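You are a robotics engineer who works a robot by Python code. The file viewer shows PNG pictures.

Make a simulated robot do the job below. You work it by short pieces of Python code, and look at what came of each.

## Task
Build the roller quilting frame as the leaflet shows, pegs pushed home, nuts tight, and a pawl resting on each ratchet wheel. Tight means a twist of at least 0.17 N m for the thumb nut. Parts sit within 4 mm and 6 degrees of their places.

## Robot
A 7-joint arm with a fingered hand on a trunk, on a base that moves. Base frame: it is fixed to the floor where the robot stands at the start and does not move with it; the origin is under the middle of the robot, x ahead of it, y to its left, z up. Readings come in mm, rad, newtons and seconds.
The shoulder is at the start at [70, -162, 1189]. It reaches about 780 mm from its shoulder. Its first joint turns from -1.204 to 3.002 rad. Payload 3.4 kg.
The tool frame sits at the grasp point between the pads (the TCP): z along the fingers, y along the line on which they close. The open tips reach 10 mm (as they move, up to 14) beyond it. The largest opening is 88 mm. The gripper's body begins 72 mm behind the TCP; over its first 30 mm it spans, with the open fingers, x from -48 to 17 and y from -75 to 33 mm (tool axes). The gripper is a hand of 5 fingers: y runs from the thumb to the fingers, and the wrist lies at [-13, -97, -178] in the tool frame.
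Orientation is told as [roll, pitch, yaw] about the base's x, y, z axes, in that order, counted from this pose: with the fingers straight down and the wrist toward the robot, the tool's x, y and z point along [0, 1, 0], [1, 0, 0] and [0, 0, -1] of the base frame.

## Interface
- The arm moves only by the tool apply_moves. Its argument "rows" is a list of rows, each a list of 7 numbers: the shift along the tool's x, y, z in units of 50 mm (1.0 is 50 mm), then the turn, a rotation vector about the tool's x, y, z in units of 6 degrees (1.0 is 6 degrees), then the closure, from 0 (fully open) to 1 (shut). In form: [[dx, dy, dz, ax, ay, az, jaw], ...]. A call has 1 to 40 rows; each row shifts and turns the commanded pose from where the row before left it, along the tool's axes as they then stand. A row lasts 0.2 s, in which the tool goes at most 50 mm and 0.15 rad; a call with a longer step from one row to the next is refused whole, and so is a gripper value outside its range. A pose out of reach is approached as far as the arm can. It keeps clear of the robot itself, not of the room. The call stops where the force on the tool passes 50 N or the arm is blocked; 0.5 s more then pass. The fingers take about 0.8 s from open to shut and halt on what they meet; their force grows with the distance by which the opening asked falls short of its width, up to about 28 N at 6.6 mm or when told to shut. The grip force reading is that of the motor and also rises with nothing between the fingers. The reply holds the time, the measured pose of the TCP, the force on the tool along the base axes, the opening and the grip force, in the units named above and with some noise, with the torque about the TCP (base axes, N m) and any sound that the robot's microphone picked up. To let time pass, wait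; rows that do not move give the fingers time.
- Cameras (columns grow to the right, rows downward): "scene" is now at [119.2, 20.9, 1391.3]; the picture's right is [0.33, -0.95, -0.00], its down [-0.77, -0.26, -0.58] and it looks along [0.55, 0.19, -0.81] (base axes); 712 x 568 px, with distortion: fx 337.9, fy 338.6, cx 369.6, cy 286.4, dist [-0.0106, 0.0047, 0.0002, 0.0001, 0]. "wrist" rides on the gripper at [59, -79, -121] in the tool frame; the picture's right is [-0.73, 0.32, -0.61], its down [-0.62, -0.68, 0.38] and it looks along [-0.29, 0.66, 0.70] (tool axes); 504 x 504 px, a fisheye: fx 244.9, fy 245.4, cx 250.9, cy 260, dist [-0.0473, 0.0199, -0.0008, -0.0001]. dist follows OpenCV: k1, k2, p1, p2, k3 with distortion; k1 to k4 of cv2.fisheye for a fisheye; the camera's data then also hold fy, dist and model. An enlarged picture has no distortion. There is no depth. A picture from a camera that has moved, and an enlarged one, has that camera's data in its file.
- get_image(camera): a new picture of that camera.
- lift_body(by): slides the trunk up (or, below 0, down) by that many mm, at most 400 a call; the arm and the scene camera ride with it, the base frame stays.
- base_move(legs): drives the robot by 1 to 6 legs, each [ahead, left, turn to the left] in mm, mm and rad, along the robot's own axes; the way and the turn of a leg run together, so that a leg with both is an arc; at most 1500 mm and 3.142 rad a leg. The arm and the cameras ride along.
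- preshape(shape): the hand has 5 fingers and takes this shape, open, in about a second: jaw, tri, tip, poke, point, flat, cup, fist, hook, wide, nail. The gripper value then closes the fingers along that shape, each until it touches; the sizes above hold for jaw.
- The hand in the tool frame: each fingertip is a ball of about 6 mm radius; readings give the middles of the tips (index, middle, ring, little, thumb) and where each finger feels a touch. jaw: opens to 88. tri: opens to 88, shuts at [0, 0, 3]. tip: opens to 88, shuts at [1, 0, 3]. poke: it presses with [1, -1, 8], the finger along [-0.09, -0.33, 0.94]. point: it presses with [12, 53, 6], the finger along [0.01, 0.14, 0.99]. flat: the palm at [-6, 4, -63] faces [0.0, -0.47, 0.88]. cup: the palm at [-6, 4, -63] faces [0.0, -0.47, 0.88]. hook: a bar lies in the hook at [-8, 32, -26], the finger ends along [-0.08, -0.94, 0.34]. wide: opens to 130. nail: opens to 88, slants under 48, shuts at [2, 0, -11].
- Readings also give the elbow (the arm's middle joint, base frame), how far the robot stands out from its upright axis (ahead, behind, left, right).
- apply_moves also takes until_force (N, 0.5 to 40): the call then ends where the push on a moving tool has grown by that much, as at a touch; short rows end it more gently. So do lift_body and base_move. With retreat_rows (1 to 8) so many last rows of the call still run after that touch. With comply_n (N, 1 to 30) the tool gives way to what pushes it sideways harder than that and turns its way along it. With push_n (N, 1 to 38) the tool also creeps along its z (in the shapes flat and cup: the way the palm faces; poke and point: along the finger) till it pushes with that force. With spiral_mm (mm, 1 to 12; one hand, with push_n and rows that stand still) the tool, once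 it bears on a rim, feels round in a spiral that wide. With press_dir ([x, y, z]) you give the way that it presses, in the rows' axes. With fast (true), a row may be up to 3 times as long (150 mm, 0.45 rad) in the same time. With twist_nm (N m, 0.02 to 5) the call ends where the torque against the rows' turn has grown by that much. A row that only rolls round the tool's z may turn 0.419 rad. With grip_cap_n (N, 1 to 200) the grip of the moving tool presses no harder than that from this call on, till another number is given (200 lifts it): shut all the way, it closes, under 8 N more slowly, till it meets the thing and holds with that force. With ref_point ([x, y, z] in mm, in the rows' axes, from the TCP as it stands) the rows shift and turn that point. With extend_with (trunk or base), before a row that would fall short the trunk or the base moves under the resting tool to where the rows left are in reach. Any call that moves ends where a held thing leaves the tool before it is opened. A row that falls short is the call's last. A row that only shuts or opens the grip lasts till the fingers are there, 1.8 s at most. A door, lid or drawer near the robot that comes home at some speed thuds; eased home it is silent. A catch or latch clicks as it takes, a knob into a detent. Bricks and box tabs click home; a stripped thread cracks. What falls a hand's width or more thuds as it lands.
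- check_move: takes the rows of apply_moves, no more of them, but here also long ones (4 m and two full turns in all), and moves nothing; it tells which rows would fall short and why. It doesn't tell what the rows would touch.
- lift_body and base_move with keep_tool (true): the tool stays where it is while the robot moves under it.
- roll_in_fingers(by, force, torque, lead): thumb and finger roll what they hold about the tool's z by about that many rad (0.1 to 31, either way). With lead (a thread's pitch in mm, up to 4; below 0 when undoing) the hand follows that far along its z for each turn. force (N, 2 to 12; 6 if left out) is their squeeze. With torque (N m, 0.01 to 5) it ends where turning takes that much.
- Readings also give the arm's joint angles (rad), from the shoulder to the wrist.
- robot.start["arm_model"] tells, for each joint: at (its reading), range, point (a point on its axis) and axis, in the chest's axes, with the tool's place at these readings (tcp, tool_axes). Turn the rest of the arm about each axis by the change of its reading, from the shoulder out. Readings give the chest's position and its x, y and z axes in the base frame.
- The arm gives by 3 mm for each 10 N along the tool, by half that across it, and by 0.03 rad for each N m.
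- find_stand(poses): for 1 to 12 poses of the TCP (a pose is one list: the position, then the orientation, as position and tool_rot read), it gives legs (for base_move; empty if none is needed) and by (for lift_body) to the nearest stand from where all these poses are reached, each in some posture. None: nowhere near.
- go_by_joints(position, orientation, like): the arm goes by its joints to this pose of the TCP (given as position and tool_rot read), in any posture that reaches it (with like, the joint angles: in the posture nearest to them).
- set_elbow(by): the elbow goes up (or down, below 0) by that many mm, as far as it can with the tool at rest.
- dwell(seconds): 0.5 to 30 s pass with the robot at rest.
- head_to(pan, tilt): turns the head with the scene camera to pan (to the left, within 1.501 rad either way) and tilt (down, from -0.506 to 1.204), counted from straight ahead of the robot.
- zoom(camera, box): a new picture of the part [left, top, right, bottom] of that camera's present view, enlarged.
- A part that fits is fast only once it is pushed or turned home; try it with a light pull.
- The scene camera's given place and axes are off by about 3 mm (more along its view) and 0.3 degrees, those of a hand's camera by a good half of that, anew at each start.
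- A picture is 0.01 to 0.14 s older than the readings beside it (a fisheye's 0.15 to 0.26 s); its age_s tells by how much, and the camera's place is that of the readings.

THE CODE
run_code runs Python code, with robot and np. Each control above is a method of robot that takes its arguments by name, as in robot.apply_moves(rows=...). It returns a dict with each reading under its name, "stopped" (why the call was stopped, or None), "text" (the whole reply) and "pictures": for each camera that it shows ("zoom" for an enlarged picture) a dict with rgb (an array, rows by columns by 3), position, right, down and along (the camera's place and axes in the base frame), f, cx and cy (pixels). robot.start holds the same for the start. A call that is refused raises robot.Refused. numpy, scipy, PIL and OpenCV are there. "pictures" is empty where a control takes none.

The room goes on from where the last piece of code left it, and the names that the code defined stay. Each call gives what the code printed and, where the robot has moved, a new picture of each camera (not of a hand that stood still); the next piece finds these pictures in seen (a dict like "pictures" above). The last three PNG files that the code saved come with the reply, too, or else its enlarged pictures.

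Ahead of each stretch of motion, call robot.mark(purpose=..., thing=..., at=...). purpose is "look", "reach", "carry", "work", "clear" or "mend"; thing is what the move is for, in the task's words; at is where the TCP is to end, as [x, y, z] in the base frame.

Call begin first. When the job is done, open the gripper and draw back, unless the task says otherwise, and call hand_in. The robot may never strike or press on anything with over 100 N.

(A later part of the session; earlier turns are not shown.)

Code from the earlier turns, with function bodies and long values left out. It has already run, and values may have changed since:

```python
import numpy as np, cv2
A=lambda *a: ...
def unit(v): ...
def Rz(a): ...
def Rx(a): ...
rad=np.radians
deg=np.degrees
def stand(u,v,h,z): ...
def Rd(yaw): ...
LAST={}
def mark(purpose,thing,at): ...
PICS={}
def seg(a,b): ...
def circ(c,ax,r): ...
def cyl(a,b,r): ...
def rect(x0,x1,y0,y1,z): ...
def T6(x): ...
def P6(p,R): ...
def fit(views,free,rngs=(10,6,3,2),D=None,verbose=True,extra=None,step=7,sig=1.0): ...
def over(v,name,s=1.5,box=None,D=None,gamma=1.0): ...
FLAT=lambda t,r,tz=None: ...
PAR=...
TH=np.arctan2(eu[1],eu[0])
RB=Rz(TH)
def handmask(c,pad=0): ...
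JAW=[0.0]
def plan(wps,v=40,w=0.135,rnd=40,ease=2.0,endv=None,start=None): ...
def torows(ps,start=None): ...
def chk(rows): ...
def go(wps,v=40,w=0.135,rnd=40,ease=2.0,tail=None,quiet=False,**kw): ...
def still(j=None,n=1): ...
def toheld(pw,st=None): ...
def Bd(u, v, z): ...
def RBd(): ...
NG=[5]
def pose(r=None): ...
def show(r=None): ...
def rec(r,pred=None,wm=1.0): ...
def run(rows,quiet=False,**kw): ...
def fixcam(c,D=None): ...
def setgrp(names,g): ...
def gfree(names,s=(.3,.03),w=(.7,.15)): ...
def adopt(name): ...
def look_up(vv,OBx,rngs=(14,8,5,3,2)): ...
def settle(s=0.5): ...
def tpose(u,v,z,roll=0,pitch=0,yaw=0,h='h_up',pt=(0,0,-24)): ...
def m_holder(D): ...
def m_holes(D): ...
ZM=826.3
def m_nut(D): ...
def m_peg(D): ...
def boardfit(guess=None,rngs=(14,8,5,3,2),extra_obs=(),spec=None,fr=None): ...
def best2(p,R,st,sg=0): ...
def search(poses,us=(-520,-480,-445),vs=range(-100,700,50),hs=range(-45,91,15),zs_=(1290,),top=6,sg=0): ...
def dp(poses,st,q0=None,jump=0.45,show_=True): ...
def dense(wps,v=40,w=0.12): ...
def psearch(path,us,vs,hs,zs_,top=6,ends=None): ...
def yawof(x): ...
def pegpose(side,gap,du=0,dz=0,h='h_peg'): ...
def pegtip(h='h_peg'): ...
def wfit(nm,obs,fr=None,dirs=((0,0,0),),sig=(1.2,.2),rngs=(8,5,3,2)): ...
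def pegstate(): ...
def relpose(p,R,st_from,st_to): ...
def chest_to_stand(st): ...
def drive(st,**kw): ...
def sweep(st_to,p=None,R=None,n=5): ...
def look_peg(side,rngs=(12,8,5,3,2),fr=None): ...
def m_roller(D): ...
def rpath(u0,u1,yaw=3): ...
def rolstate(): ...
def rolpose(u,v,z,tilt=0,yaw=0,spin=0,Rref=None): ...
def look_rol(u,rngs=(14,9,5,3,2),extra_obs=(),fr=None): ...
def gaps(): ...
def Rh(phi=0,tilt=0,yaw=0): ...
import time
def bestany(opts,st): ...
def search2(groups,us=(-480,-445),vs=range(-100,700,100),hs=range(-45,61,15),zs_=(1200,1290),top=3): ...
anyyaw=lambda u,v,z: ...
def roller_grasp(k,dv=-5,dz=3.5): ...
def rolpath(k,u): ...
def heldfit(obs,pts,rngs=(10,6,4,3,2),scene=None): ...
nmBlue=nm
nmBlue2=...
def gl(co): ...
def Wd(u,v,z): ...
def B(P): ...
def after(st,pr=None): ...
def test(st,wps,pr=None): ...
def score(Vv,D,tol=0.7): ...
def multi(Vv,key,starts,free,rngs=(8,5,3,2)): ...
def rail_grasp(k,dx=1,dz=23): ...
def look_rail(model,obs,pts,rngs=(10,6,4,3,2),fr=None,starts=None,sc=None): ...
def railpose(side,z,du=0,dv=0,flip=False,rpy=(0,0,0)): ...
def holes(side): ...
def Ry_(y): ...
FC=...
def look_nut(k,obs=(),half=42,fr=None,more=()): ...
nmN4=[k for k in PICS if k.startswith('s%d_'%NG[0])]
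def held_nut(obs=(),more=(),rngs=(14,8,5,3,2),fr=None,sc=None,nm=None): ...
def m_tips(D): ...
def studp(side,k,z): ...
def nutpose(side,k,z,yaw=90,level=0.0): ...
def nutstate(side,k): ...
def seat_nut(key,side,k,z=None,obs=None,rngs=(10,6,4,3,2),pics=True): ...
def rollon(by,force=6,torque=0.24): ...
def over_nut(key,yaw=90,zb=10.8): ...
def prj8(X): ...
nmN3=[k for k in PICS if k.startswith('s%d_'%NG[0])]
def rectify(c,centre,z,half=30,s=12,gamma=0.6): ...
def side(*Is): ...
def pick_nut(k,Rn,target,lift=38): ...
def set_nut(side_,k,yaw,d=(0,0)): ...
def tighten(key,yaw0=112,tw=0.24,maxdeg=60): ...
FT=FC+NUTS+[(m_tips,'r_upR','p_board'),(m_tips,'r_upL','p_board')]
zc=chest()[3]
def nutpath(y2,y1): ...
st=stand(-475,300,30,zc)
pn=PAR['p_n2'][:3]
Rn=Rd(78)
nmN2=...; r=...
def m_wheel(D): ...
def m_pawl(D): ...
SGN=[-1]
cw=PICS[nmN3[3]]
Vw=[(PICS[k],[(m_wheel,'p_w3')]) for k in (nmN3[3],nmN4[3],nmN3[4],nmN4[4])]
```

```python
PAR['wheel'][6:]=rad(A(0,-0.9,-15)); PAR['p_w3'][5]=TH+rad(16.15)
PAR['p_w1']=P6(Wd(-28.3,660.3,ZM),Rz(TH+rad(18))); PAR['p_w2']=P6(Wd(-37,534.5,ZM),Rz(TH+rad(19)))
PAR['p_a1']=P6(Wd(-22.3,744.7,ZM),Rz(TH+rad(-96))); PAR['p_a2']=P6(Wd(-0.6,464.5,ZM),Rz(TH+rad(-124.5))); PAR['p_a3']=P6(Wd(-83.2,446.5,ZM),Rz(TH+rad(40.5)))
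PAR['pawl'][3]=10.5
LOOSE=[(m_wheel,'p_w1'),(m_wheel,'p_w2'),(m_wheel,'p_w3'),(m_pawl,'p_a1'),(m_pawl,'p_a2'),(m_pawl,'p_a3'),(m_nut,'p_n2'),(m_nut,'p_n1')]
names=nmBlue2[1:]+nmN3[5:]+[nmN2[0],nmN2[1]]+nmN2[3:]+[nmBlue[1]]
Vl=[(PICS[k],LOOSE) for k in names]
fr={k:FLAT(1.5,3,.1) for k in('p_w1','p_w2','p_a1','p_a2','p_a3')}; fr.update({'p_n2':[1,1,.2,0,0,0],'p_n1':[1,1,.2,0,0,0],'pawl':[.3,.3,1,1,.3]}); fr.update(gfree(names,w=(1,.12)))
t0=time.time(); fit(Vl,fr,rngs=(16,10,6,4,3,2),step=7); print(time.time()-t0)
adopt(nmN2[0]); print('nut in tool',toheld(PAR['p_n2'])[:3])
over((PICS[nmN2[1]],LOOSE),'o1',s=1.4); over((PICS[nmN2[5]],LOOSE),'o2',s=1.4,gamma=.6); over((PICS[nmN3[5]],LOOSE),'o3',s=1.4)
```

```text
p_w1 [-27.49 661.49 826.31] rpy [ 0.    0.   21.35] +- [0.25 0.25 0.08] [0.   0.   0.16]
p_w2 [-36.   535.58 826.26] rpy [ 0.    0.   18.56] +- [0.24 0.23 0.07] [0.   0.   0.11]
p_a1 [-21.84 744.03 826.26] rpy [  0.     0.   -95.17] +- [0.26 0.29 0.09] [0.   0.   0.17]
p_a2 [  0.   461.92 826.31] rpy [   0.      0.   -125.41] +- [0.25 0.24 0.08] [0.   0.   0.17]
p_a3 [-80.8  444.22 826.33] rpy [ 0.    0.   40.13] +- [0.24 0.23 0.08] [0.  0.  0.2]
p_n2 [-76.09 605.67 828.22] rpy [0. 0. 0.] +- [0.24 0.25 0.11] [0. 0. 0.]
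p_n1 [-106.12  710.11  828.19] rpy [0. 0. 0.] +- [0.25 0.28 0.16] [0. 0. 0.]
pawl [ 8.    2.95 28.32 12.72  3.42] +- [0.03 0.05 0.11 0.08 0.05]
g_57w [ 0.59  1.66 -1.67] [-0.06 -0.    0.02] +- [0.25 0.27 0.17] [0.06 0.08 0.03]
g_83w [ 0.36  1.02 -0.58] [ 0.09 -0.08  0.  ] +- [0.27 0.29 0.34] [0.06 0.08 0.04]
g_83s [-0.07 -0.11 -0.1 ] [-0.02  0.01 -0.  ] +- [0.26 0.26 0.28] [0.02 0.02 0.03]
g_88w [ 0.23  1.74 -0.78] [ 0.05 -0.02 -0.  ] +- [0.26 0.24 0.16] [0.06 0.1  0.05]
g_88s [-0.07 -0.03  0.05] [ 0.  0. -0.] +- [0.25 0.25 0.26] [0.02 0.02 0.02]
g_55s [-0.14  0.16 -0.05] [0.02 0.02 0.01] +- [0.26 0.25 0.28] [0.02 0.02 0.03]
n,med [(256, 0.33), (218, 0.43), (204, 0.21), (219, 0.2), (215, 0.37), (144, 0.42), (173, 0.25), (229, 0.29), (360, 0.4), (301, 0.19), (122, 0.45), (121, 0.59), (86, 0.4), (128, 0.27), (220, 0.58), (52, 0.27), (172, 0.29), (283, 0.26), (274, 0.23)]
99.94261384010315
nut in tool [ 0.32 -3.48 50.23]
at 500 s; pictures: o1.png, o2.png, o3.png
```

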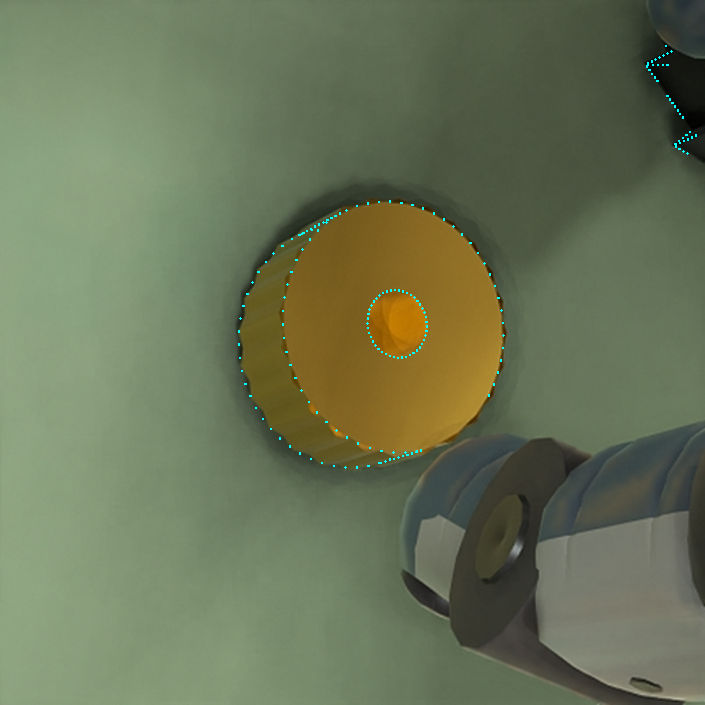

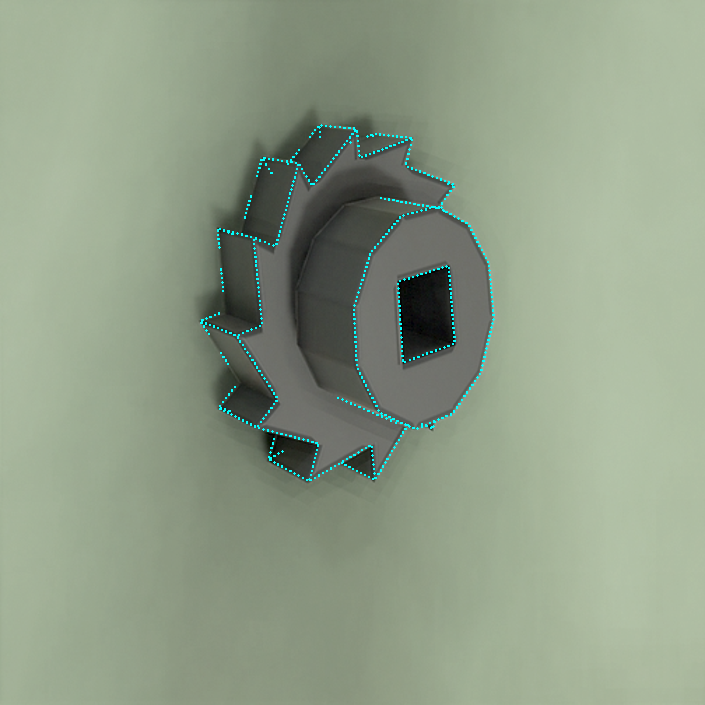

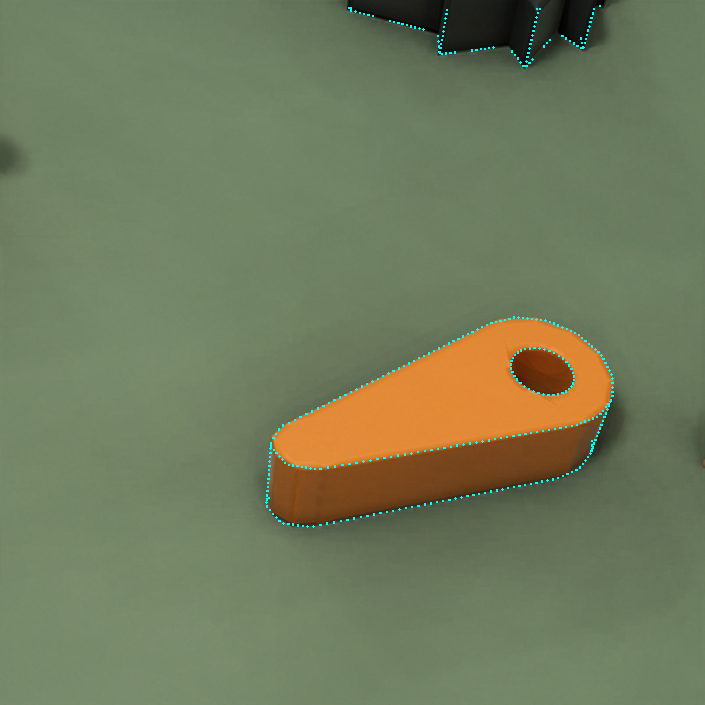

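```python
def pick_nut(k,Rn,target,zb=11.6):
    pn=PAR[k][:3].copy(); c0=pn-Rn@A(0.4,-0.2,zb)
    rows=torows(plan([(c0+A(0,0,18),Rn,0.56),(c0,Rn,0.62)],v=13,rnd=8))+still(0.62,1)+still(1,1)
    r=run(rows,grip_cap_n=7); tc=LAST.get('touch'); print(LAST['fingertips'])
    ok=(not r['stopped']) and tc and tc[0] is not None and tc[4] is not None and LAST['width']>12 and abs(LAST['fingertips'][0][1]-LAST['fingertips'][4][1])>27
    if not ok: print('no hold'); return False
    q,Q=T6(toheld(PAR[k])); PAR['h_nut']=P6(q+A(0,0.6,-.3),Rx(np.pi)); print(q)
    p,R=pose(); mark('carry','thumb nut',target)
    go([(p+A(0,0,38),R,1)],v=10,tail=still(1,1)); tc=LAST.get('touch')
    return bool(tc and tc[0] is not None and tc[4] is not None and abs(LAST['fingertips'][0][1]-LAST['fingertips'][4][1])>27)
def carry_nut(side_,k,yaw=86):
    p,R=pose(); ph,Rq=nutpose(side_,k,107,yaw=yaw); d_=unit((ph-p)*A(1,1,0))
    wps=[(p+d_*70+A(0,0,95),R,1),(ph-d_*60+A(0,0,24),Rq,1),(ph+A(0,0,22),Rq,1),(ph,Rq,1)]
    ps=plan(wps,v=40,w=0.125,rnd=[55,30,20],ease=3); rows=torows(ps)+still(1,2)
    print([B(q_).round(0).tolist() for q_,_,_ in ps[::2]])
    t=chk(rows+[[0,0,.4,0,0,0,1],[0,0,0,0,0,-4,1],[0,0,0,0,0,9,1]]); print(len(rows),t[:100])
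    if not t.startswith('every row'): return
    r=run(rows); print(LAST['fingertips'])
    Vv=held_nut(FT,more=[('scene',Bd(0,125,70),62)],sc=studp(side_,k,100),fr={'p_board':FLAT(.7,.2,.1),'r_rail2':[.3,.3,.1,0,0,rad(.4)]}); print(nutstate(side_,k)); return Vv
if pick_nut('p_n2',Rd(78),studp('L',-1,102)): Vv=carry_nut('L',-1)
```

```text
t 502.7 B [-75.74 605.3  839.76] rpy [ 0.04  0.04 78.  ] (read-true [-0.41 -2.12 -0.46] ) F [-0.08  0.07  0.16] T [ 0.01 -0.04 -0.01] w 20.8 g 7.1 q [ 0.84  0.29 -1.4   1.34  0.71 -0.74  0.32] stop: None
    {'touch': [[-1.4, 12.1, 2.8], None, None, None, [2.4, -11.8, 2.0]]}
[[-0.1, 16.5, 3.8], [-7.3, -3.6, -44.1], [-20.8, -5.6, -50.0], [-29.8, -6.7, -54.7], [0.7, -15.7, 1.9]]
[ 0.41  0.29 11.54]
t 504.5 B [-75.73 605.08 877.77] rpy [ 0.07  0.07 77.99] (read-true [-0.33 -0.99 -0.47] ) F [ 0.43  0.11 -1.1 ] T [ 0.    0.   -0.04] w 19.6 g 6.6 q [ 0.9   0.34 -1.4   1.47  0.73 -0.84  0.38] stop: None
    {'touch': [[-0.6, 12.3, 2.7], None, None, None, [2.1, -12.2, 2.0]]}
[[-76.0, 600.0, 884.0], [-76.0, 567.0, 929.0], [-77.0, 503.0, 973.0], [-78.0, 423.0, 981.0], [-79.0, 344.0, 986.0], [-80.0, 264.0, 992.0], [-81.0, 185.0, 996.0], [-81.0, 132.0, 991.0], [-81.0, 129.0, 973.0]]
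19 every row is in reach
fingertips at the last pose, as now bent (base frame): [[493.0, 204.0, 950.0],
t 509.0 B [-82.18 128.14 973.21] rpy [-0.15 -0.1  89.05] (read-true [-0.54 -0.91  0.09] ) F [-0.14  0.03 -0.69] T [ 0.03  0.03 -0.02] w 18.9 g 7.0 q [ 0.89  1.86 -1.63  2.1   2.24 -0.53 -1.44] stop: None
    {'touch': [[-1.2, 11.5, 2.4], None, None, None, [0.6, -11.6, 2.4]]}
[[-0.2, 15.3, 2.9], [-6.6, -2.6, -49.5], [-21.2, -4.3, -54.8], [-30.4, -5.1, -58.6], [0.2, -15.8, 1.6]]
h_nut [-0.02 -1.16 10.46  3.14  0.    0.05] +- [0.17 0.24 0.31 0.01 0.   0.01]
g_89w [-0.37 -0.05 -0.47] [ 0.01 -0.07 -0.05] +- [0.38 0.4  0.35] [0.08 0.08 0.08]
g_89s [-0.   -0.07  0.04] [-0.01 -0.    0.  ] +- [0.27 0.27 0.27] [0.03 0.02 0.03]
p_board [-42.05   7.33 854.52] rpy [0.   0.   2.93] +- [0.38 0.37 0.1 ] [0.   0.   0.05]
r_rail2 [  0.02 125.76  58.65  -0.01  -0.    -3.13] +- [0.12 0.06 0.09 0.   0.   0.  ]
n,med [(419, 0.45), (224, 0.56), (357, 0.55), (662, 0.45)]
nut bottom in tool [-0.02 -1.16 10.46] top leans toward x,y (deg) [ 1.68 -0.13]
(array([ -1.37,  -3.55, 107.35]), array([-1.91, -0.09]))
at 509 s; pictures: scene, wrist, o1.png, o2.png
```

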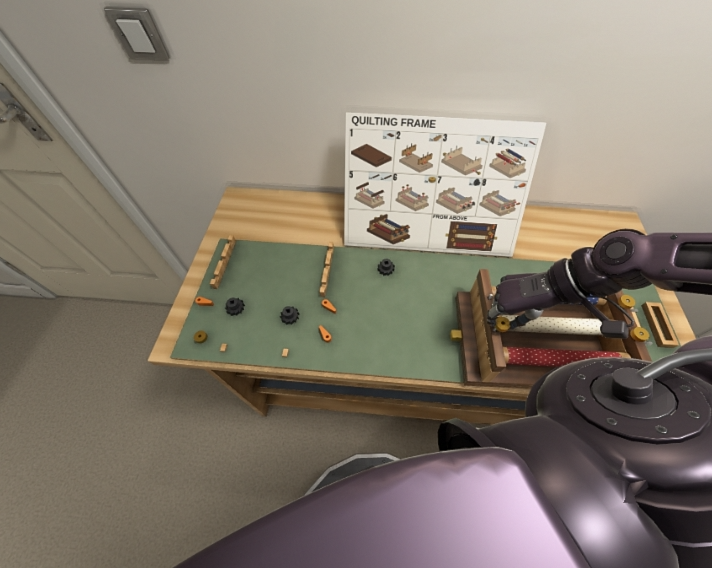

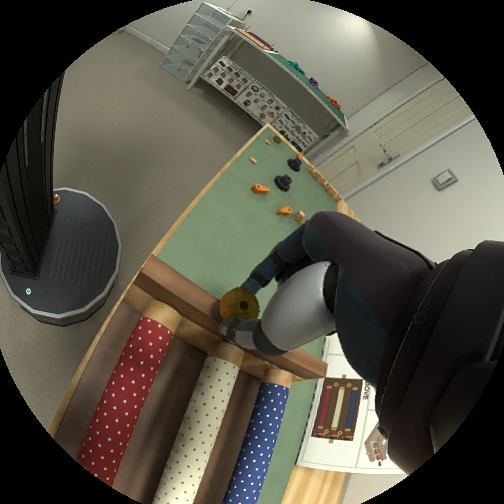

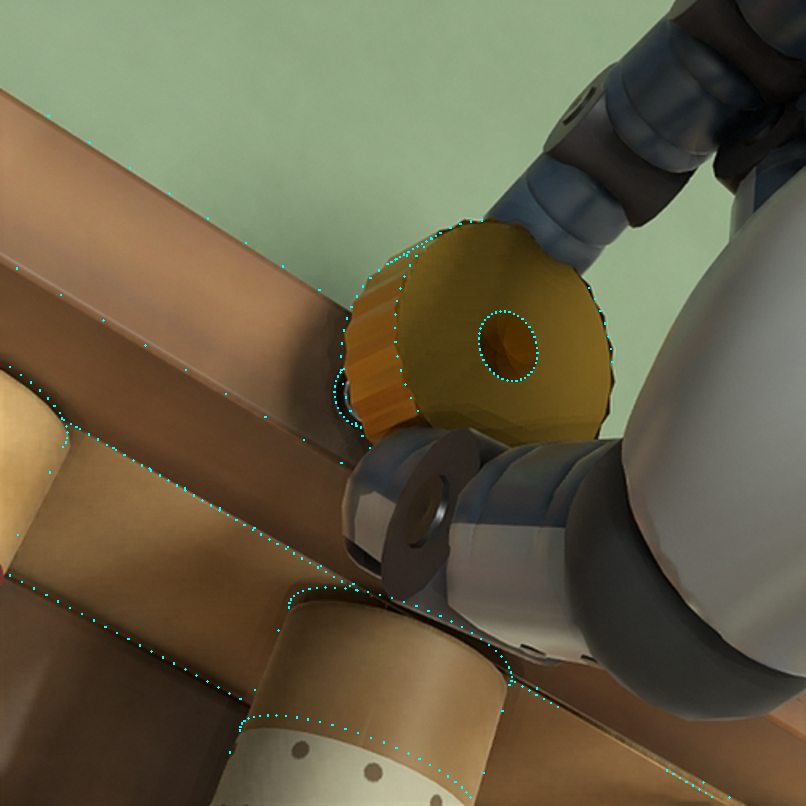

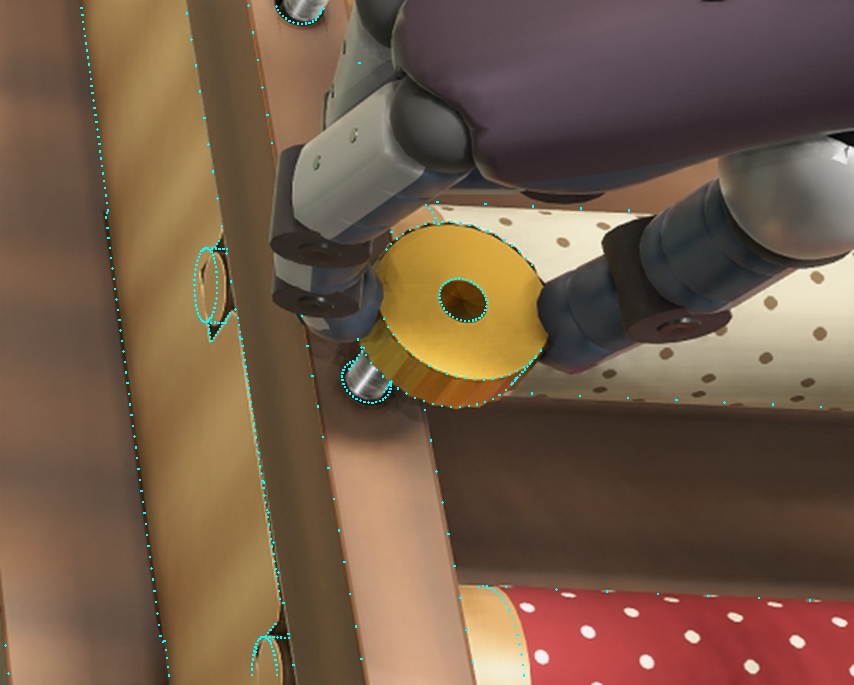

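```python
nm=[k for k in PICS if k.startswith('s%d_'%NG[0])]
RF={k:[.4,1.5,.1,0,0,0] for k in('r_cream','r_red','r_blue')}
Vv=held_nut(FT,nm=nm,fr={**RF,'p_board':FLAT(.5,.2,.1)},rngs=(10,6,4,3,2)); print(nutstate('L',-1))
Vv=set_nut('L',-1,86,(0.2,0.2))
```

```text
h_nut [-0.03 -1.24 10.37  3.14  0.    0.05] +- [0.17 0.23 0.3  0.01 0.   0.01]
g_89w [-0.29  0.   -0.65] [ 0.04 -0.04 -0.03] +- [0.34 0.37 0.35] [0.08 0.08 0.07]
g_89s [ 0.02 -0.03 -0.  ] [-0.01 -0.01  0.  ] +- [0.27 0.27 0.26] [0.02 0.02 0.03]
r_cream [ 0.69 -0.42 50.25  0.    0.01  0.  ] +- [0.12 0.07 0.09 0.   0.   0.  ]
r_red [-65.4   -0.28  50.32  -0.    -0.11   0.  ] +- [0.11 0.08 0.09 0.   0.   0.  ]
r_blue [65.95  0.74 49.99  0.   -0.1  -0.  ] +- [0.27 0.24 0.1  0.   0.   0.  ]
p_board [-42.     7.39 854.52] rpy [0.   0.   2.93] +- [0.33 0.32 0.1 ] [0.   0.   0.04]
n,med [(426, 0.39), (261, 0.53), (441, 0.52), (706, 0.4)]
nut bottom in tool [-0.03 -1.24 10.37] top leans toward x,y (deg) [1.68 0.02]
(array([ -1.35,  -3.66, 107.25]), array([-1.88,  0.02]))
t 512.2 B [-80.9  132.44 955.03] rpy [-0.03 -0.02 88.94] (read-true [0.88 0.65 2.87] ) F [-1.68 -0.66  2.  ] T [-0.    0.03 -0.02] w 19.8 g 7.0 q [ 0.89  1.81 -1.66  2.07  2.24 -0.48 -1.45] stop: None
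    {'touch': [[-0.8, 11.9, 2.9], None, None, None, [1.0, -11.9, 2.2]]}
t 512.7 B [-80.9  132.44 955.03] rpy [-0.03 -0.02 88.94] (read-true [1.15 0.49 2.67] ) F [-0.34 -0.09  0.52] T [ 0.02 -0.02 -0.05] w 20.3 g 7.6 q [ 0.89  1.81 -1.66  2.07  2.25 -0.48 -1.46] stop: None
    {'touch': [[-1.5, 11.1, 3.3], None, None, None, [1.5, -11.6, 1.9]]}
h_nut [ 0.23 -1.44  9.68  3.14  0.   -0.03] +- [0.14 0.2  0.25 0.01 0.   0.01]
g_90w [-0.37  0.32  0.71] [ 0.04 -0.1   0.12] +- [0.12 0.16 0.28] [0.1  0.09 0.06]
g_90s [-0.05 -0.22  0.1 ] [-0.03 -0.    0.  ] +- [0.23 0.22 0.26] [0.02 0.02 0.02]
n,med [(368, 0.43), (255, 0.47), (325, 0.56), (633, 0.41)]
nut bottom in tool [ 0.23 -1.44  9.68] top leans toward x,y (deg) [-1.21 -0.13]
(array([-0.12,  0.69, 91.12]), array([ 1.06, -0.25]))
at 513 s; pictures: scene, wrist, o1.png, o2.png
```

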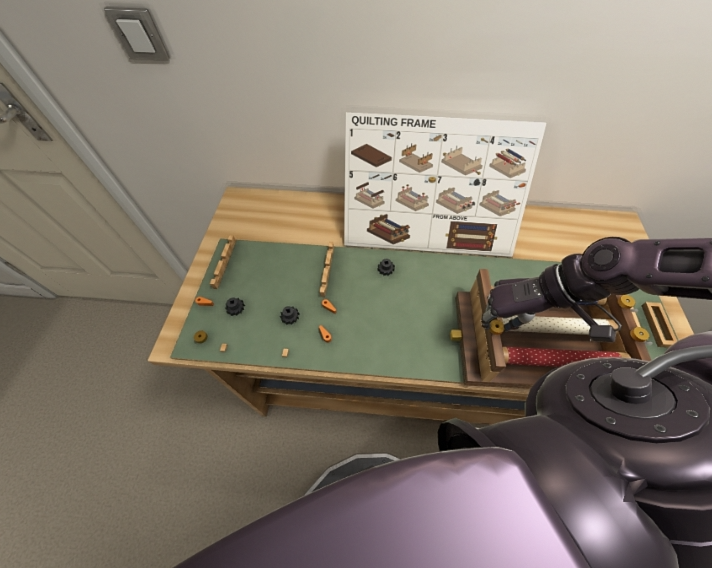

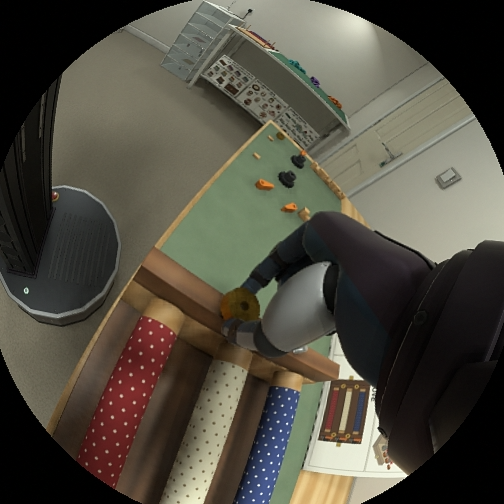

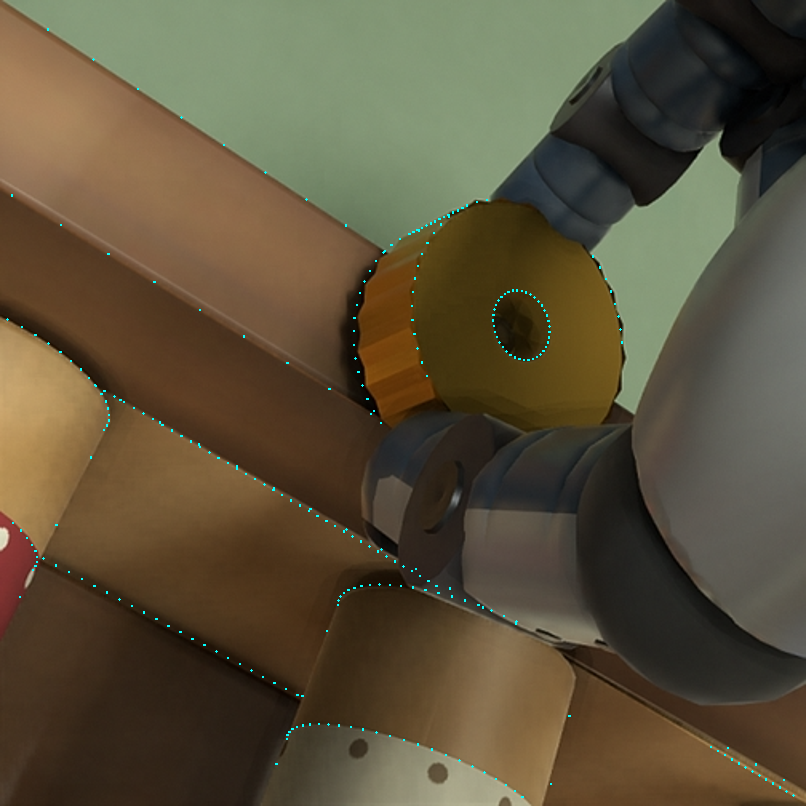

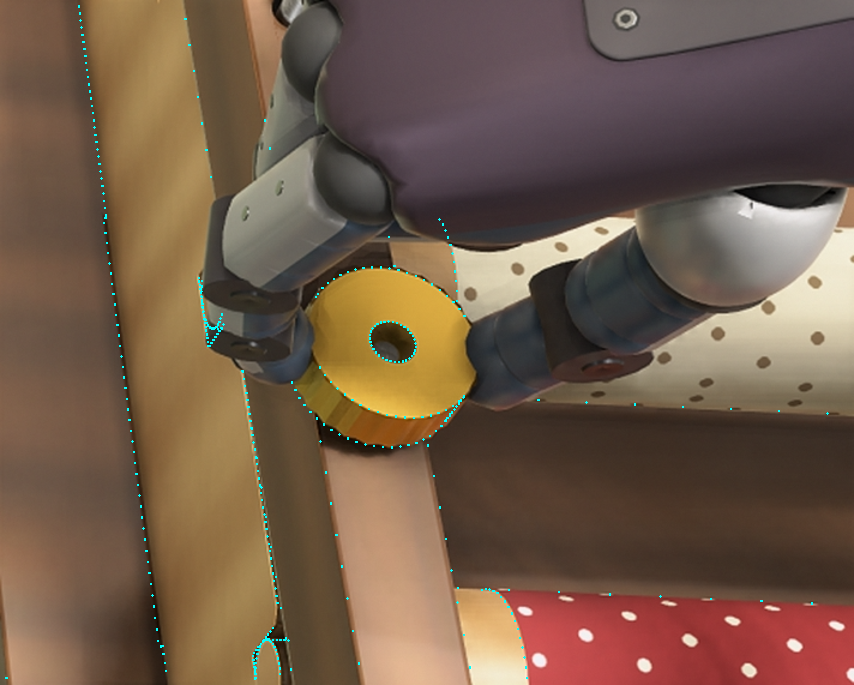

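```python
mark('work','thumb nut',studp('L',-1,98.5))
r=robot.roll_in_fingers(by=18.0,force=6,lead=1.0); rec(r); show(); print(LAST['fingertips'])
Vv=seat_nut('r_nLn','L',-1,z=88.5)
```

```text
t 566.2 B [-80.07 132.06 952.79] rpy [ 0.01 -0.25 88.99] (read-true [ 0.31 -0.15  0.31] ) F [-0.13 -0.59  0.4 ] T [-0.02 -0.02  0.05] w 29.5 g 0.1 q [ 0.89  1.8  -1.67  2.06  2.26 -0.48 -1.47] stop: None
    {'fingers rolled': 17.959, 'strokes': 27}
[[5.5, 18.8, 2.2], [-7.1, -4.3, -43.0], [-20.0, -5.4, -49.9], [-31.4, -6.0, -55.3], [-6.0, -18.7, 1.8]]
r_nLn [-33.1  125.21  88.33] [0.72 0.59 0.  ] gap to rail top 1.95 | rail [  0.   125.33  58.64] -179.4 | board [-42.31   7.27 854.52] 2.9
nut bottom in tool [ 1.23 -2.01  9.86]
at 566 s; pictures: scene, wrist, o1.png, o2.png
```

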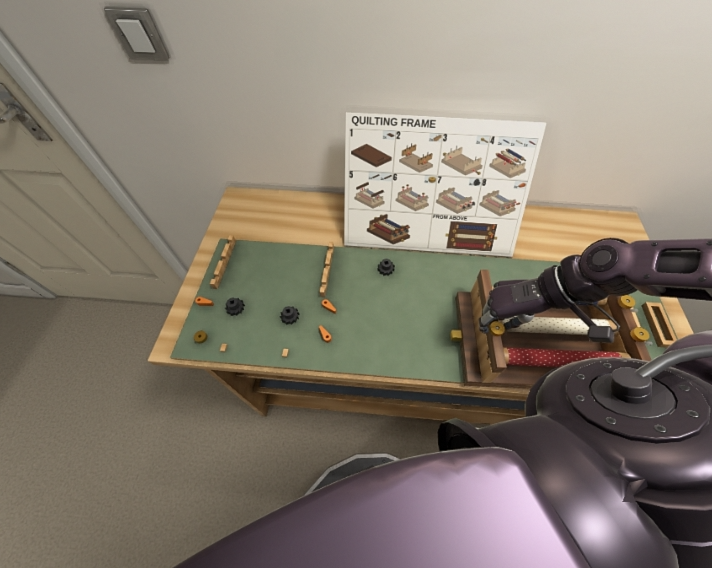

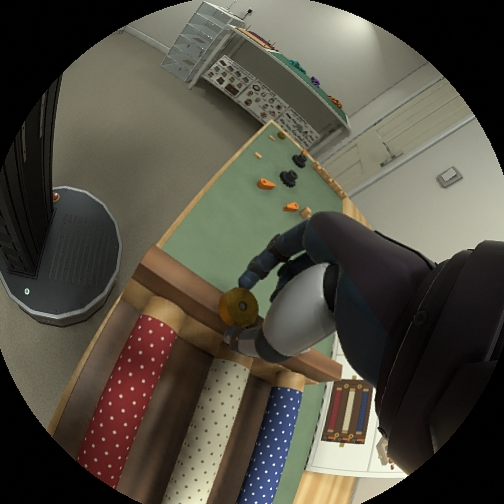

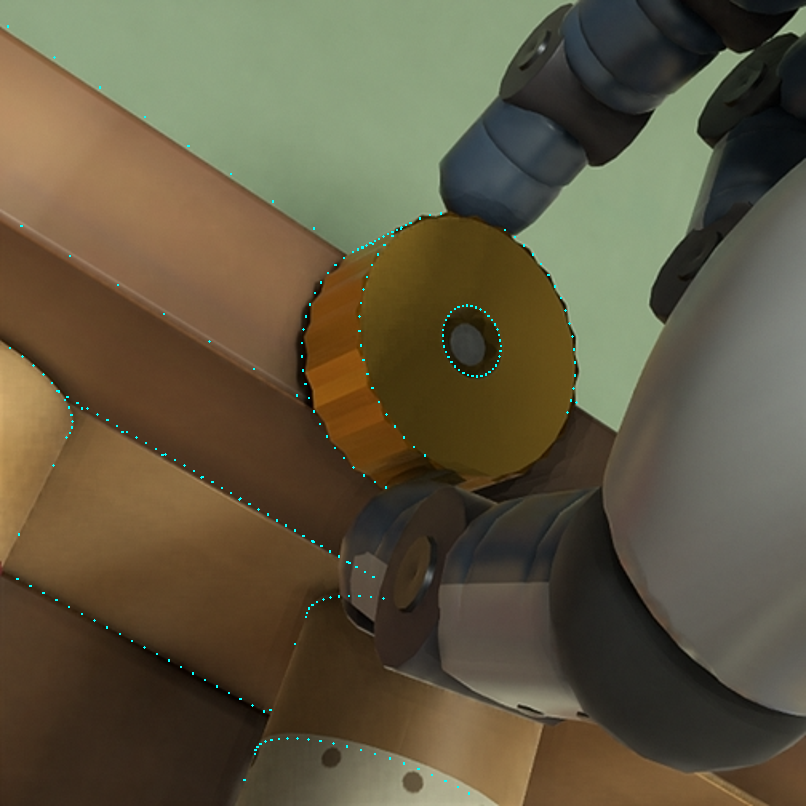

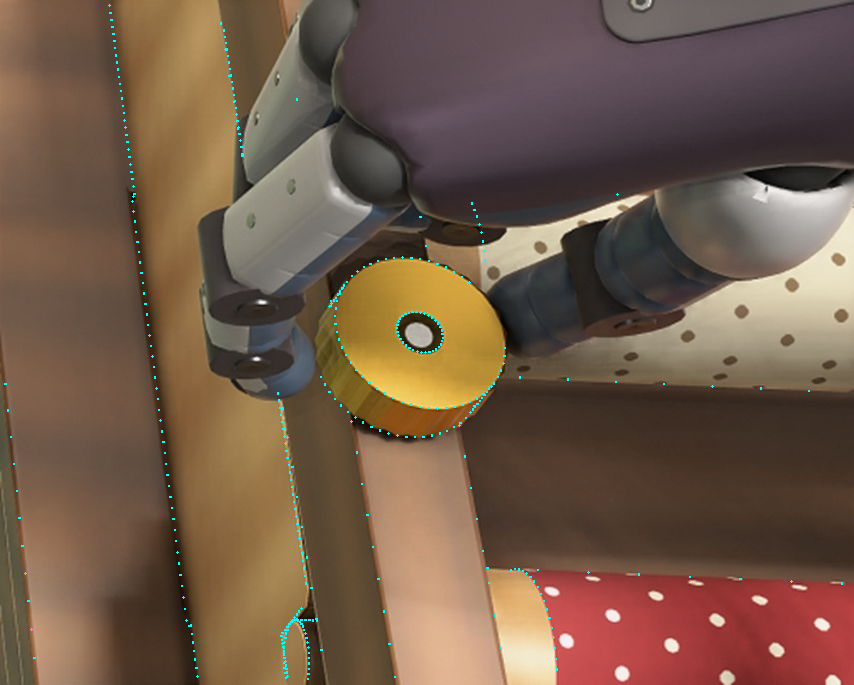

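```python
r=tighten('r_nLn',yaw0=114,tw=0.24,maxdeg=69)
```

```text
t 569.5 B [-81.49 131.25 953.12] rpy [  0.06  -0.03 116.97] (read-true [ 0.04 -0.51 -0.42] ) F [ 0.25  0.35 -0.01] T [-0.01 -0.02 -0.04] w 16.0 g 27.9 q [ 0.93  1.7  -1.6   1.93  2.21 -0.87 -1.76] stop: None
    {'touch': [[1.0, 11.0, 2.7], None, None, None, [0.4, -11.7, 1.8]]}
[[0.3, 14.4, 2.3], [-7.1, -3.3, -45.8], [-21.5, -5.9, -51.1], [-30.3, -6.9, -57.5], [1.1, -15.4, 2.0]]
t 574.4 B [-79.63 131.44 952.95] rpy [ 0.18  0.15 75.52] (read-true [ 0.03 -0.18 -0.35] ) F [ 1.   -0.11 -0.2 ] T [ 0.01 -0.03  0.29] w 15.2 g 27.8 q [ 0.83  1.84 -1.67  2.13  2.13 -0.28 -1.18] stop: stopped in row 15: the torque grew by the amount asked; the commanded pose is now the measured one
    {'touch': [[0.4, 10.4, 3.0], None, None, None, [2.6, -11.8, 2.3]], 'stopped in row 15': 'the torque grew by the amount asked; the commanded pose is now the measured one'}
[[1.0, 12.8, 2.2], [-7.3, -2.4, -48.6], [-21.1, -4.5, -55.1], [-31.1, -5.1, -59.5], [2.5, -14.4, 2.6]]
turned 41.4 deg; Tz 0.29 before -0.04
at 574 s; pictures: scene, wrist
```

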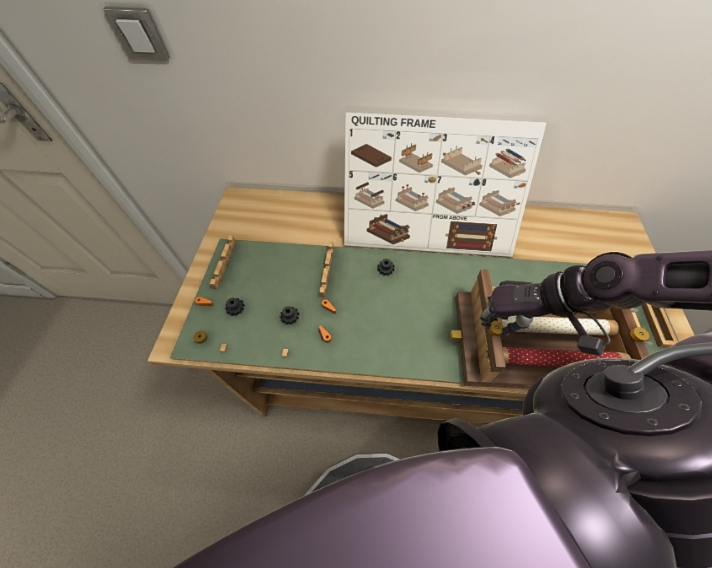

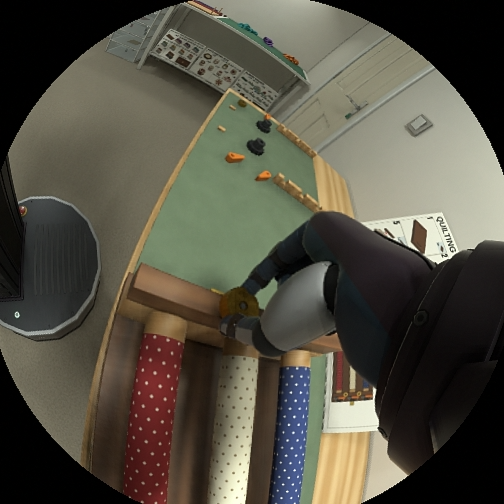

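```python
NUTS=[(m_nut,k,'p_board') for k in('r_nRf','r_nRn','r_nLn')]; FT=FC+NUTS+[(m_tips,'r_upR','p_board'),(m_tips,'r_upL','p_board')]
p,R=pose(); pn=PAR['p_n1'][:3]; Rn=Rd(85)
rows=still(0.52,1); JAW[0]=0.52
ps=plan([(p+A(0,0,42),R,0.52),(Wd(-90,300,992),Rd(80),0.52),(pn+RB@A(0,-45,115),Rn,0.52),(pn+A(0,0,52),Rn,0.52)],v=42,rnd=[22,60,50])
rows2=torows(ps)+still(0.52,2); JAW[0]=1
t=chk(rows+rows2+[[0,0,0.84,0,0,0,.6]]); print(len(rows2),t[:200])
if t.startswith('every row'):
    mark('clear','thumb nut',p+A(0,0,42)); r=run(rows)
    if LAST['width']>36:
        mark('reach','thumb nut',pn+A(0,0,11)); r=run(rows2)
        LOOSE=[ob for ob in LOOSE if ob[1]!='p_n2']
        Vv=look_nut('p_n1',[(m_wheel,'p_w1'),(m_pawl,'p_a1'),(m_wheel,'p_w2')],fr={'p_n1':[.4,.4,.15,0,0,0]},more=[('wrist',Wd(-28,662,838),42),('wrist',Wd(-22,735,832),36)])
```

```text
20 every row is in reach
fingertips at the last pose, as now bent (base frame): [[343.0, 766.0, 832.0], [352.0, 752.0, 884.0], [367.0, 752.0, 890.0], [377.0, 752.0, 894.0], [345.0, 738.0, 833.0]]
t 575.9 B [-79.66 131.4  952.93] rpy [ 0.19  0.15 75.47] (read-true [-0.22 -0.48 -0.33] ) F [ 0.08 -0.06 -0.3 ] T [ 0.03  0.03 -0.01] w 43.1 g 0.1 q [ 0.82  1.84 -1.67  2.13  2.14 -0.28 -1.18] stop: None
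t 580.6 B [-100.85  710.72  877.51] rpy [-0.26  0.14 84.27] (read-true [-0.4  -0.22 -0.41] ) F [-0.25 -0.05 -0.04] T [-0.02  0.04 -0.01] w 43.1 g 0.1 q [ 0.95 -0.05 -1.35  0.96  0.88 -0.77  0.07] stop: None
p_n1 [-105.99  710.04  828.17] rpy [0. 0. 0.] +- [0.12 0.14 0.14] [0. 0. 0.]
g_92w [-0.59  2.64  0.1 ] [0.1  0.03 0.02] +- [0.17 0.15 0.22] [0.1  0.1  0.08]
g_92s [-0.01 -0.01 -0.  ] [-0.  0.  0.] +- [0.25 0.26 0.28] [0.02 0.02 0.03]
n,med [(114, 0.44), (141, 0.44), (67, 0.37), (435, 0.48)]
tcp [-100.87  713.42  877.61] nut in tool [ 4.98 -3.84 49.43]
at 581 s; pictures: scene, wrist, o1.png, o2.png
```

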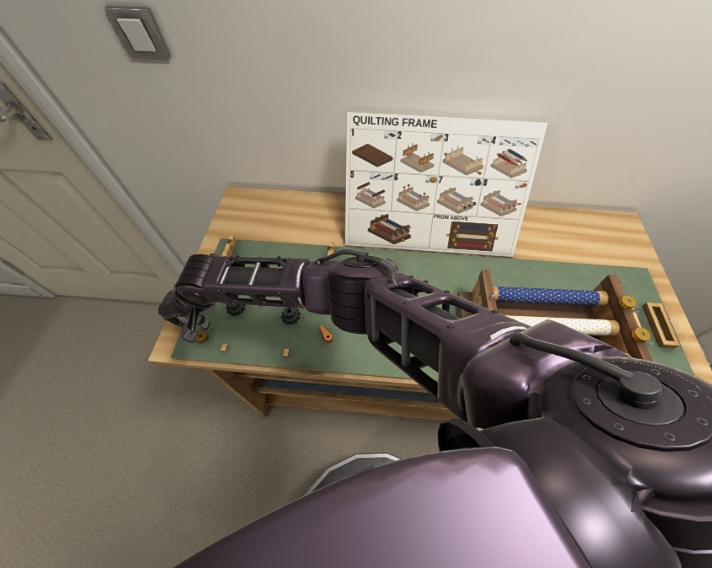

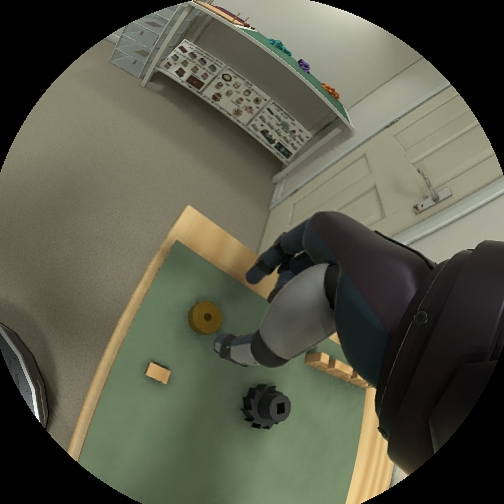

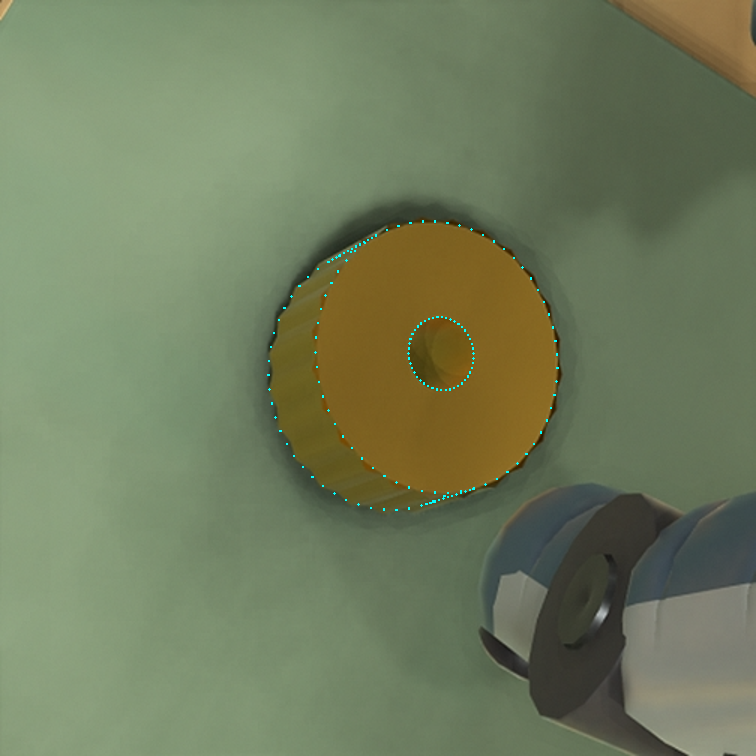

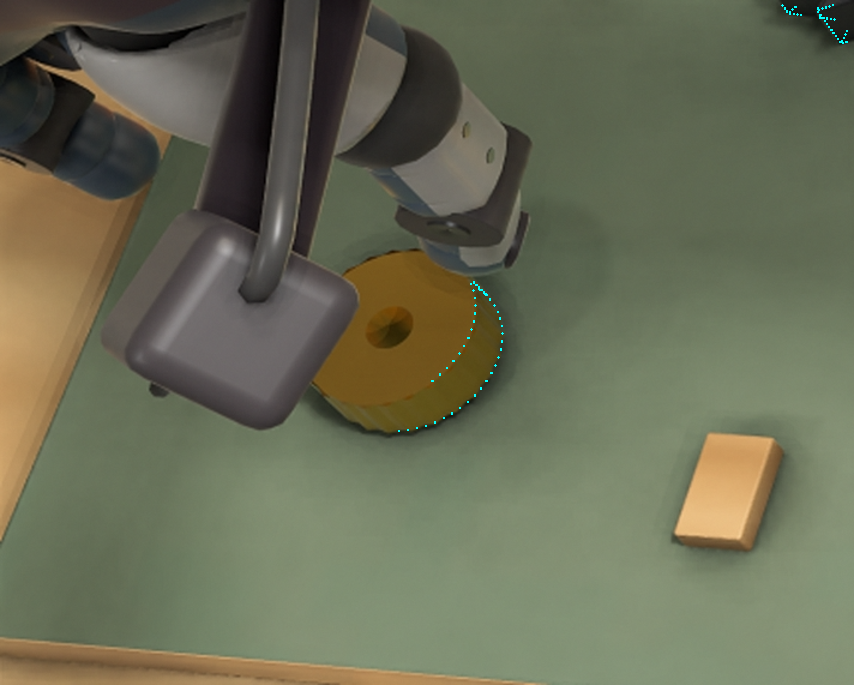

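```python
if pick_nut('p_n1',Rd(85),studp('L',1,102)): Vv=carry_nut('L',1)
```

```text
t 583.4 B [-106.13  707.18  839.89] rpy [ 0.3   0.25 85.05] (read-true [ 0.1  -0.35  0.01] ) F [0.02 0.12 0.38] T [ 0.02 -0.    0.01] w 21.8 g 7.0 q [ 0.94 -0.09 -1.47  0.81  1.   -0.62 -0.  ] stop: None
    {'touch': [[1.4, 11.5, 3.7], None, None, None, [0.3, -11.8, 1.7]]}
[[0.6, 15.2, 2.9], [-6.9, -2.6, -41.7], [-21.3, -5.2, -48.4], [-30.8, -6.7, -53.9], [0.6, -15.7, 2.4]]
[ 0.04  2.92 11.71]
t 585.2 B [-106.03  707.32  877.83] rpy [ 0.3   0.25 85.05] (read-true [ 0.58  0.82 -0.23] ) F [0.08 0.39 0.2 ] T [-0.01  0.    0.  ] w 19.4 g 6.8 q [ 0.99 -0.03 -1.45  0.99  0.94 -0.73  0.12] stop: None
    {'touch': [[1.0, 10.7, 3.4], None, None, None, [0.9, -10.9, 2.3]]}
[[-105.0, 703.0, 884.0], [-100.0, 671.0, 927.0], [-91.0, 609.0, 972.0], [-78.0, 532.0, 979.0], [-66.0, 454.0, 983.0], [-54.0, 377.0, 987.0], [-42.0, 299.0, 991.0], [-30.0, 221.0, 996.0], [-19.0, 154.0, 996.0], [-15.0, 131.0, 978.0]]
22 every row is in reach
fingertips at the last pose, as now bent (base frame): [[556.0, 219.0, 950.0],
t 590.4 B [-15.23 130.7  973.83] rpy [-0.01 -0.06 88.89] (read-true [ 0.25 -0.1   0.27] ) F [-0.25  0.23 -0.32] T [-0.02  0.    0.  ] w 19.6 g 6.9 q [ 0.9   1.72 -1.5   1.85  2.29 -0.69 -1.42] stop: None
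    {'touch': [[0.2, 10.2, 3.3], None, None, None, [-0.3, -10.9, 2.8]]}
[[0.6, 15.2, 2.9], [-6.2, -2.6, -49.6], [-20.6, -4.2, -55.3], [-30.9, -4.7, -59.4], [0.6, -15.7, 2.4]]
h_nut [-0.27  0.14 10.21  3.15  0.   -0.04] +- [0.14 0.22 0.32 0.01 0.   0.02]
g_93w [-0.17 -0.7  -0.5 ] [ 0.06  0.02 -0.01] +- [0.38 0.4  0.3 ] [0.09 0.09 0.07]
g_93s [0.06 0.07 0.15] [ 0.01 -0.02  0.02] +- [0.27 0.27 0.26] [0.03 0.02 0.03]
p_board [-42.57   7.3  854.5 ] rpy [0.   0.   2.54] +- [0.37 0.36 0.1 ] [0.   0.   0.04]
r_rail2 [ -0.21 125.58  58.63  -0.01  -0.    -3.13] +- [0.11 0.06 0.08 0.   0.   0.  ]
n,med [(422, 0.46), (226, 0.42), (408, 0.42), (812, 0.37)]
nut bottom in tool [-0.27  0.14 10.21] top leans toward x,y (deg) [-1.4   0.39]
(array([ -0.46,  -3.63, 108.26]), array([1.42, 0.17]))
at 590 s; pictures: scene, wrist, o1.png, o2.png
```

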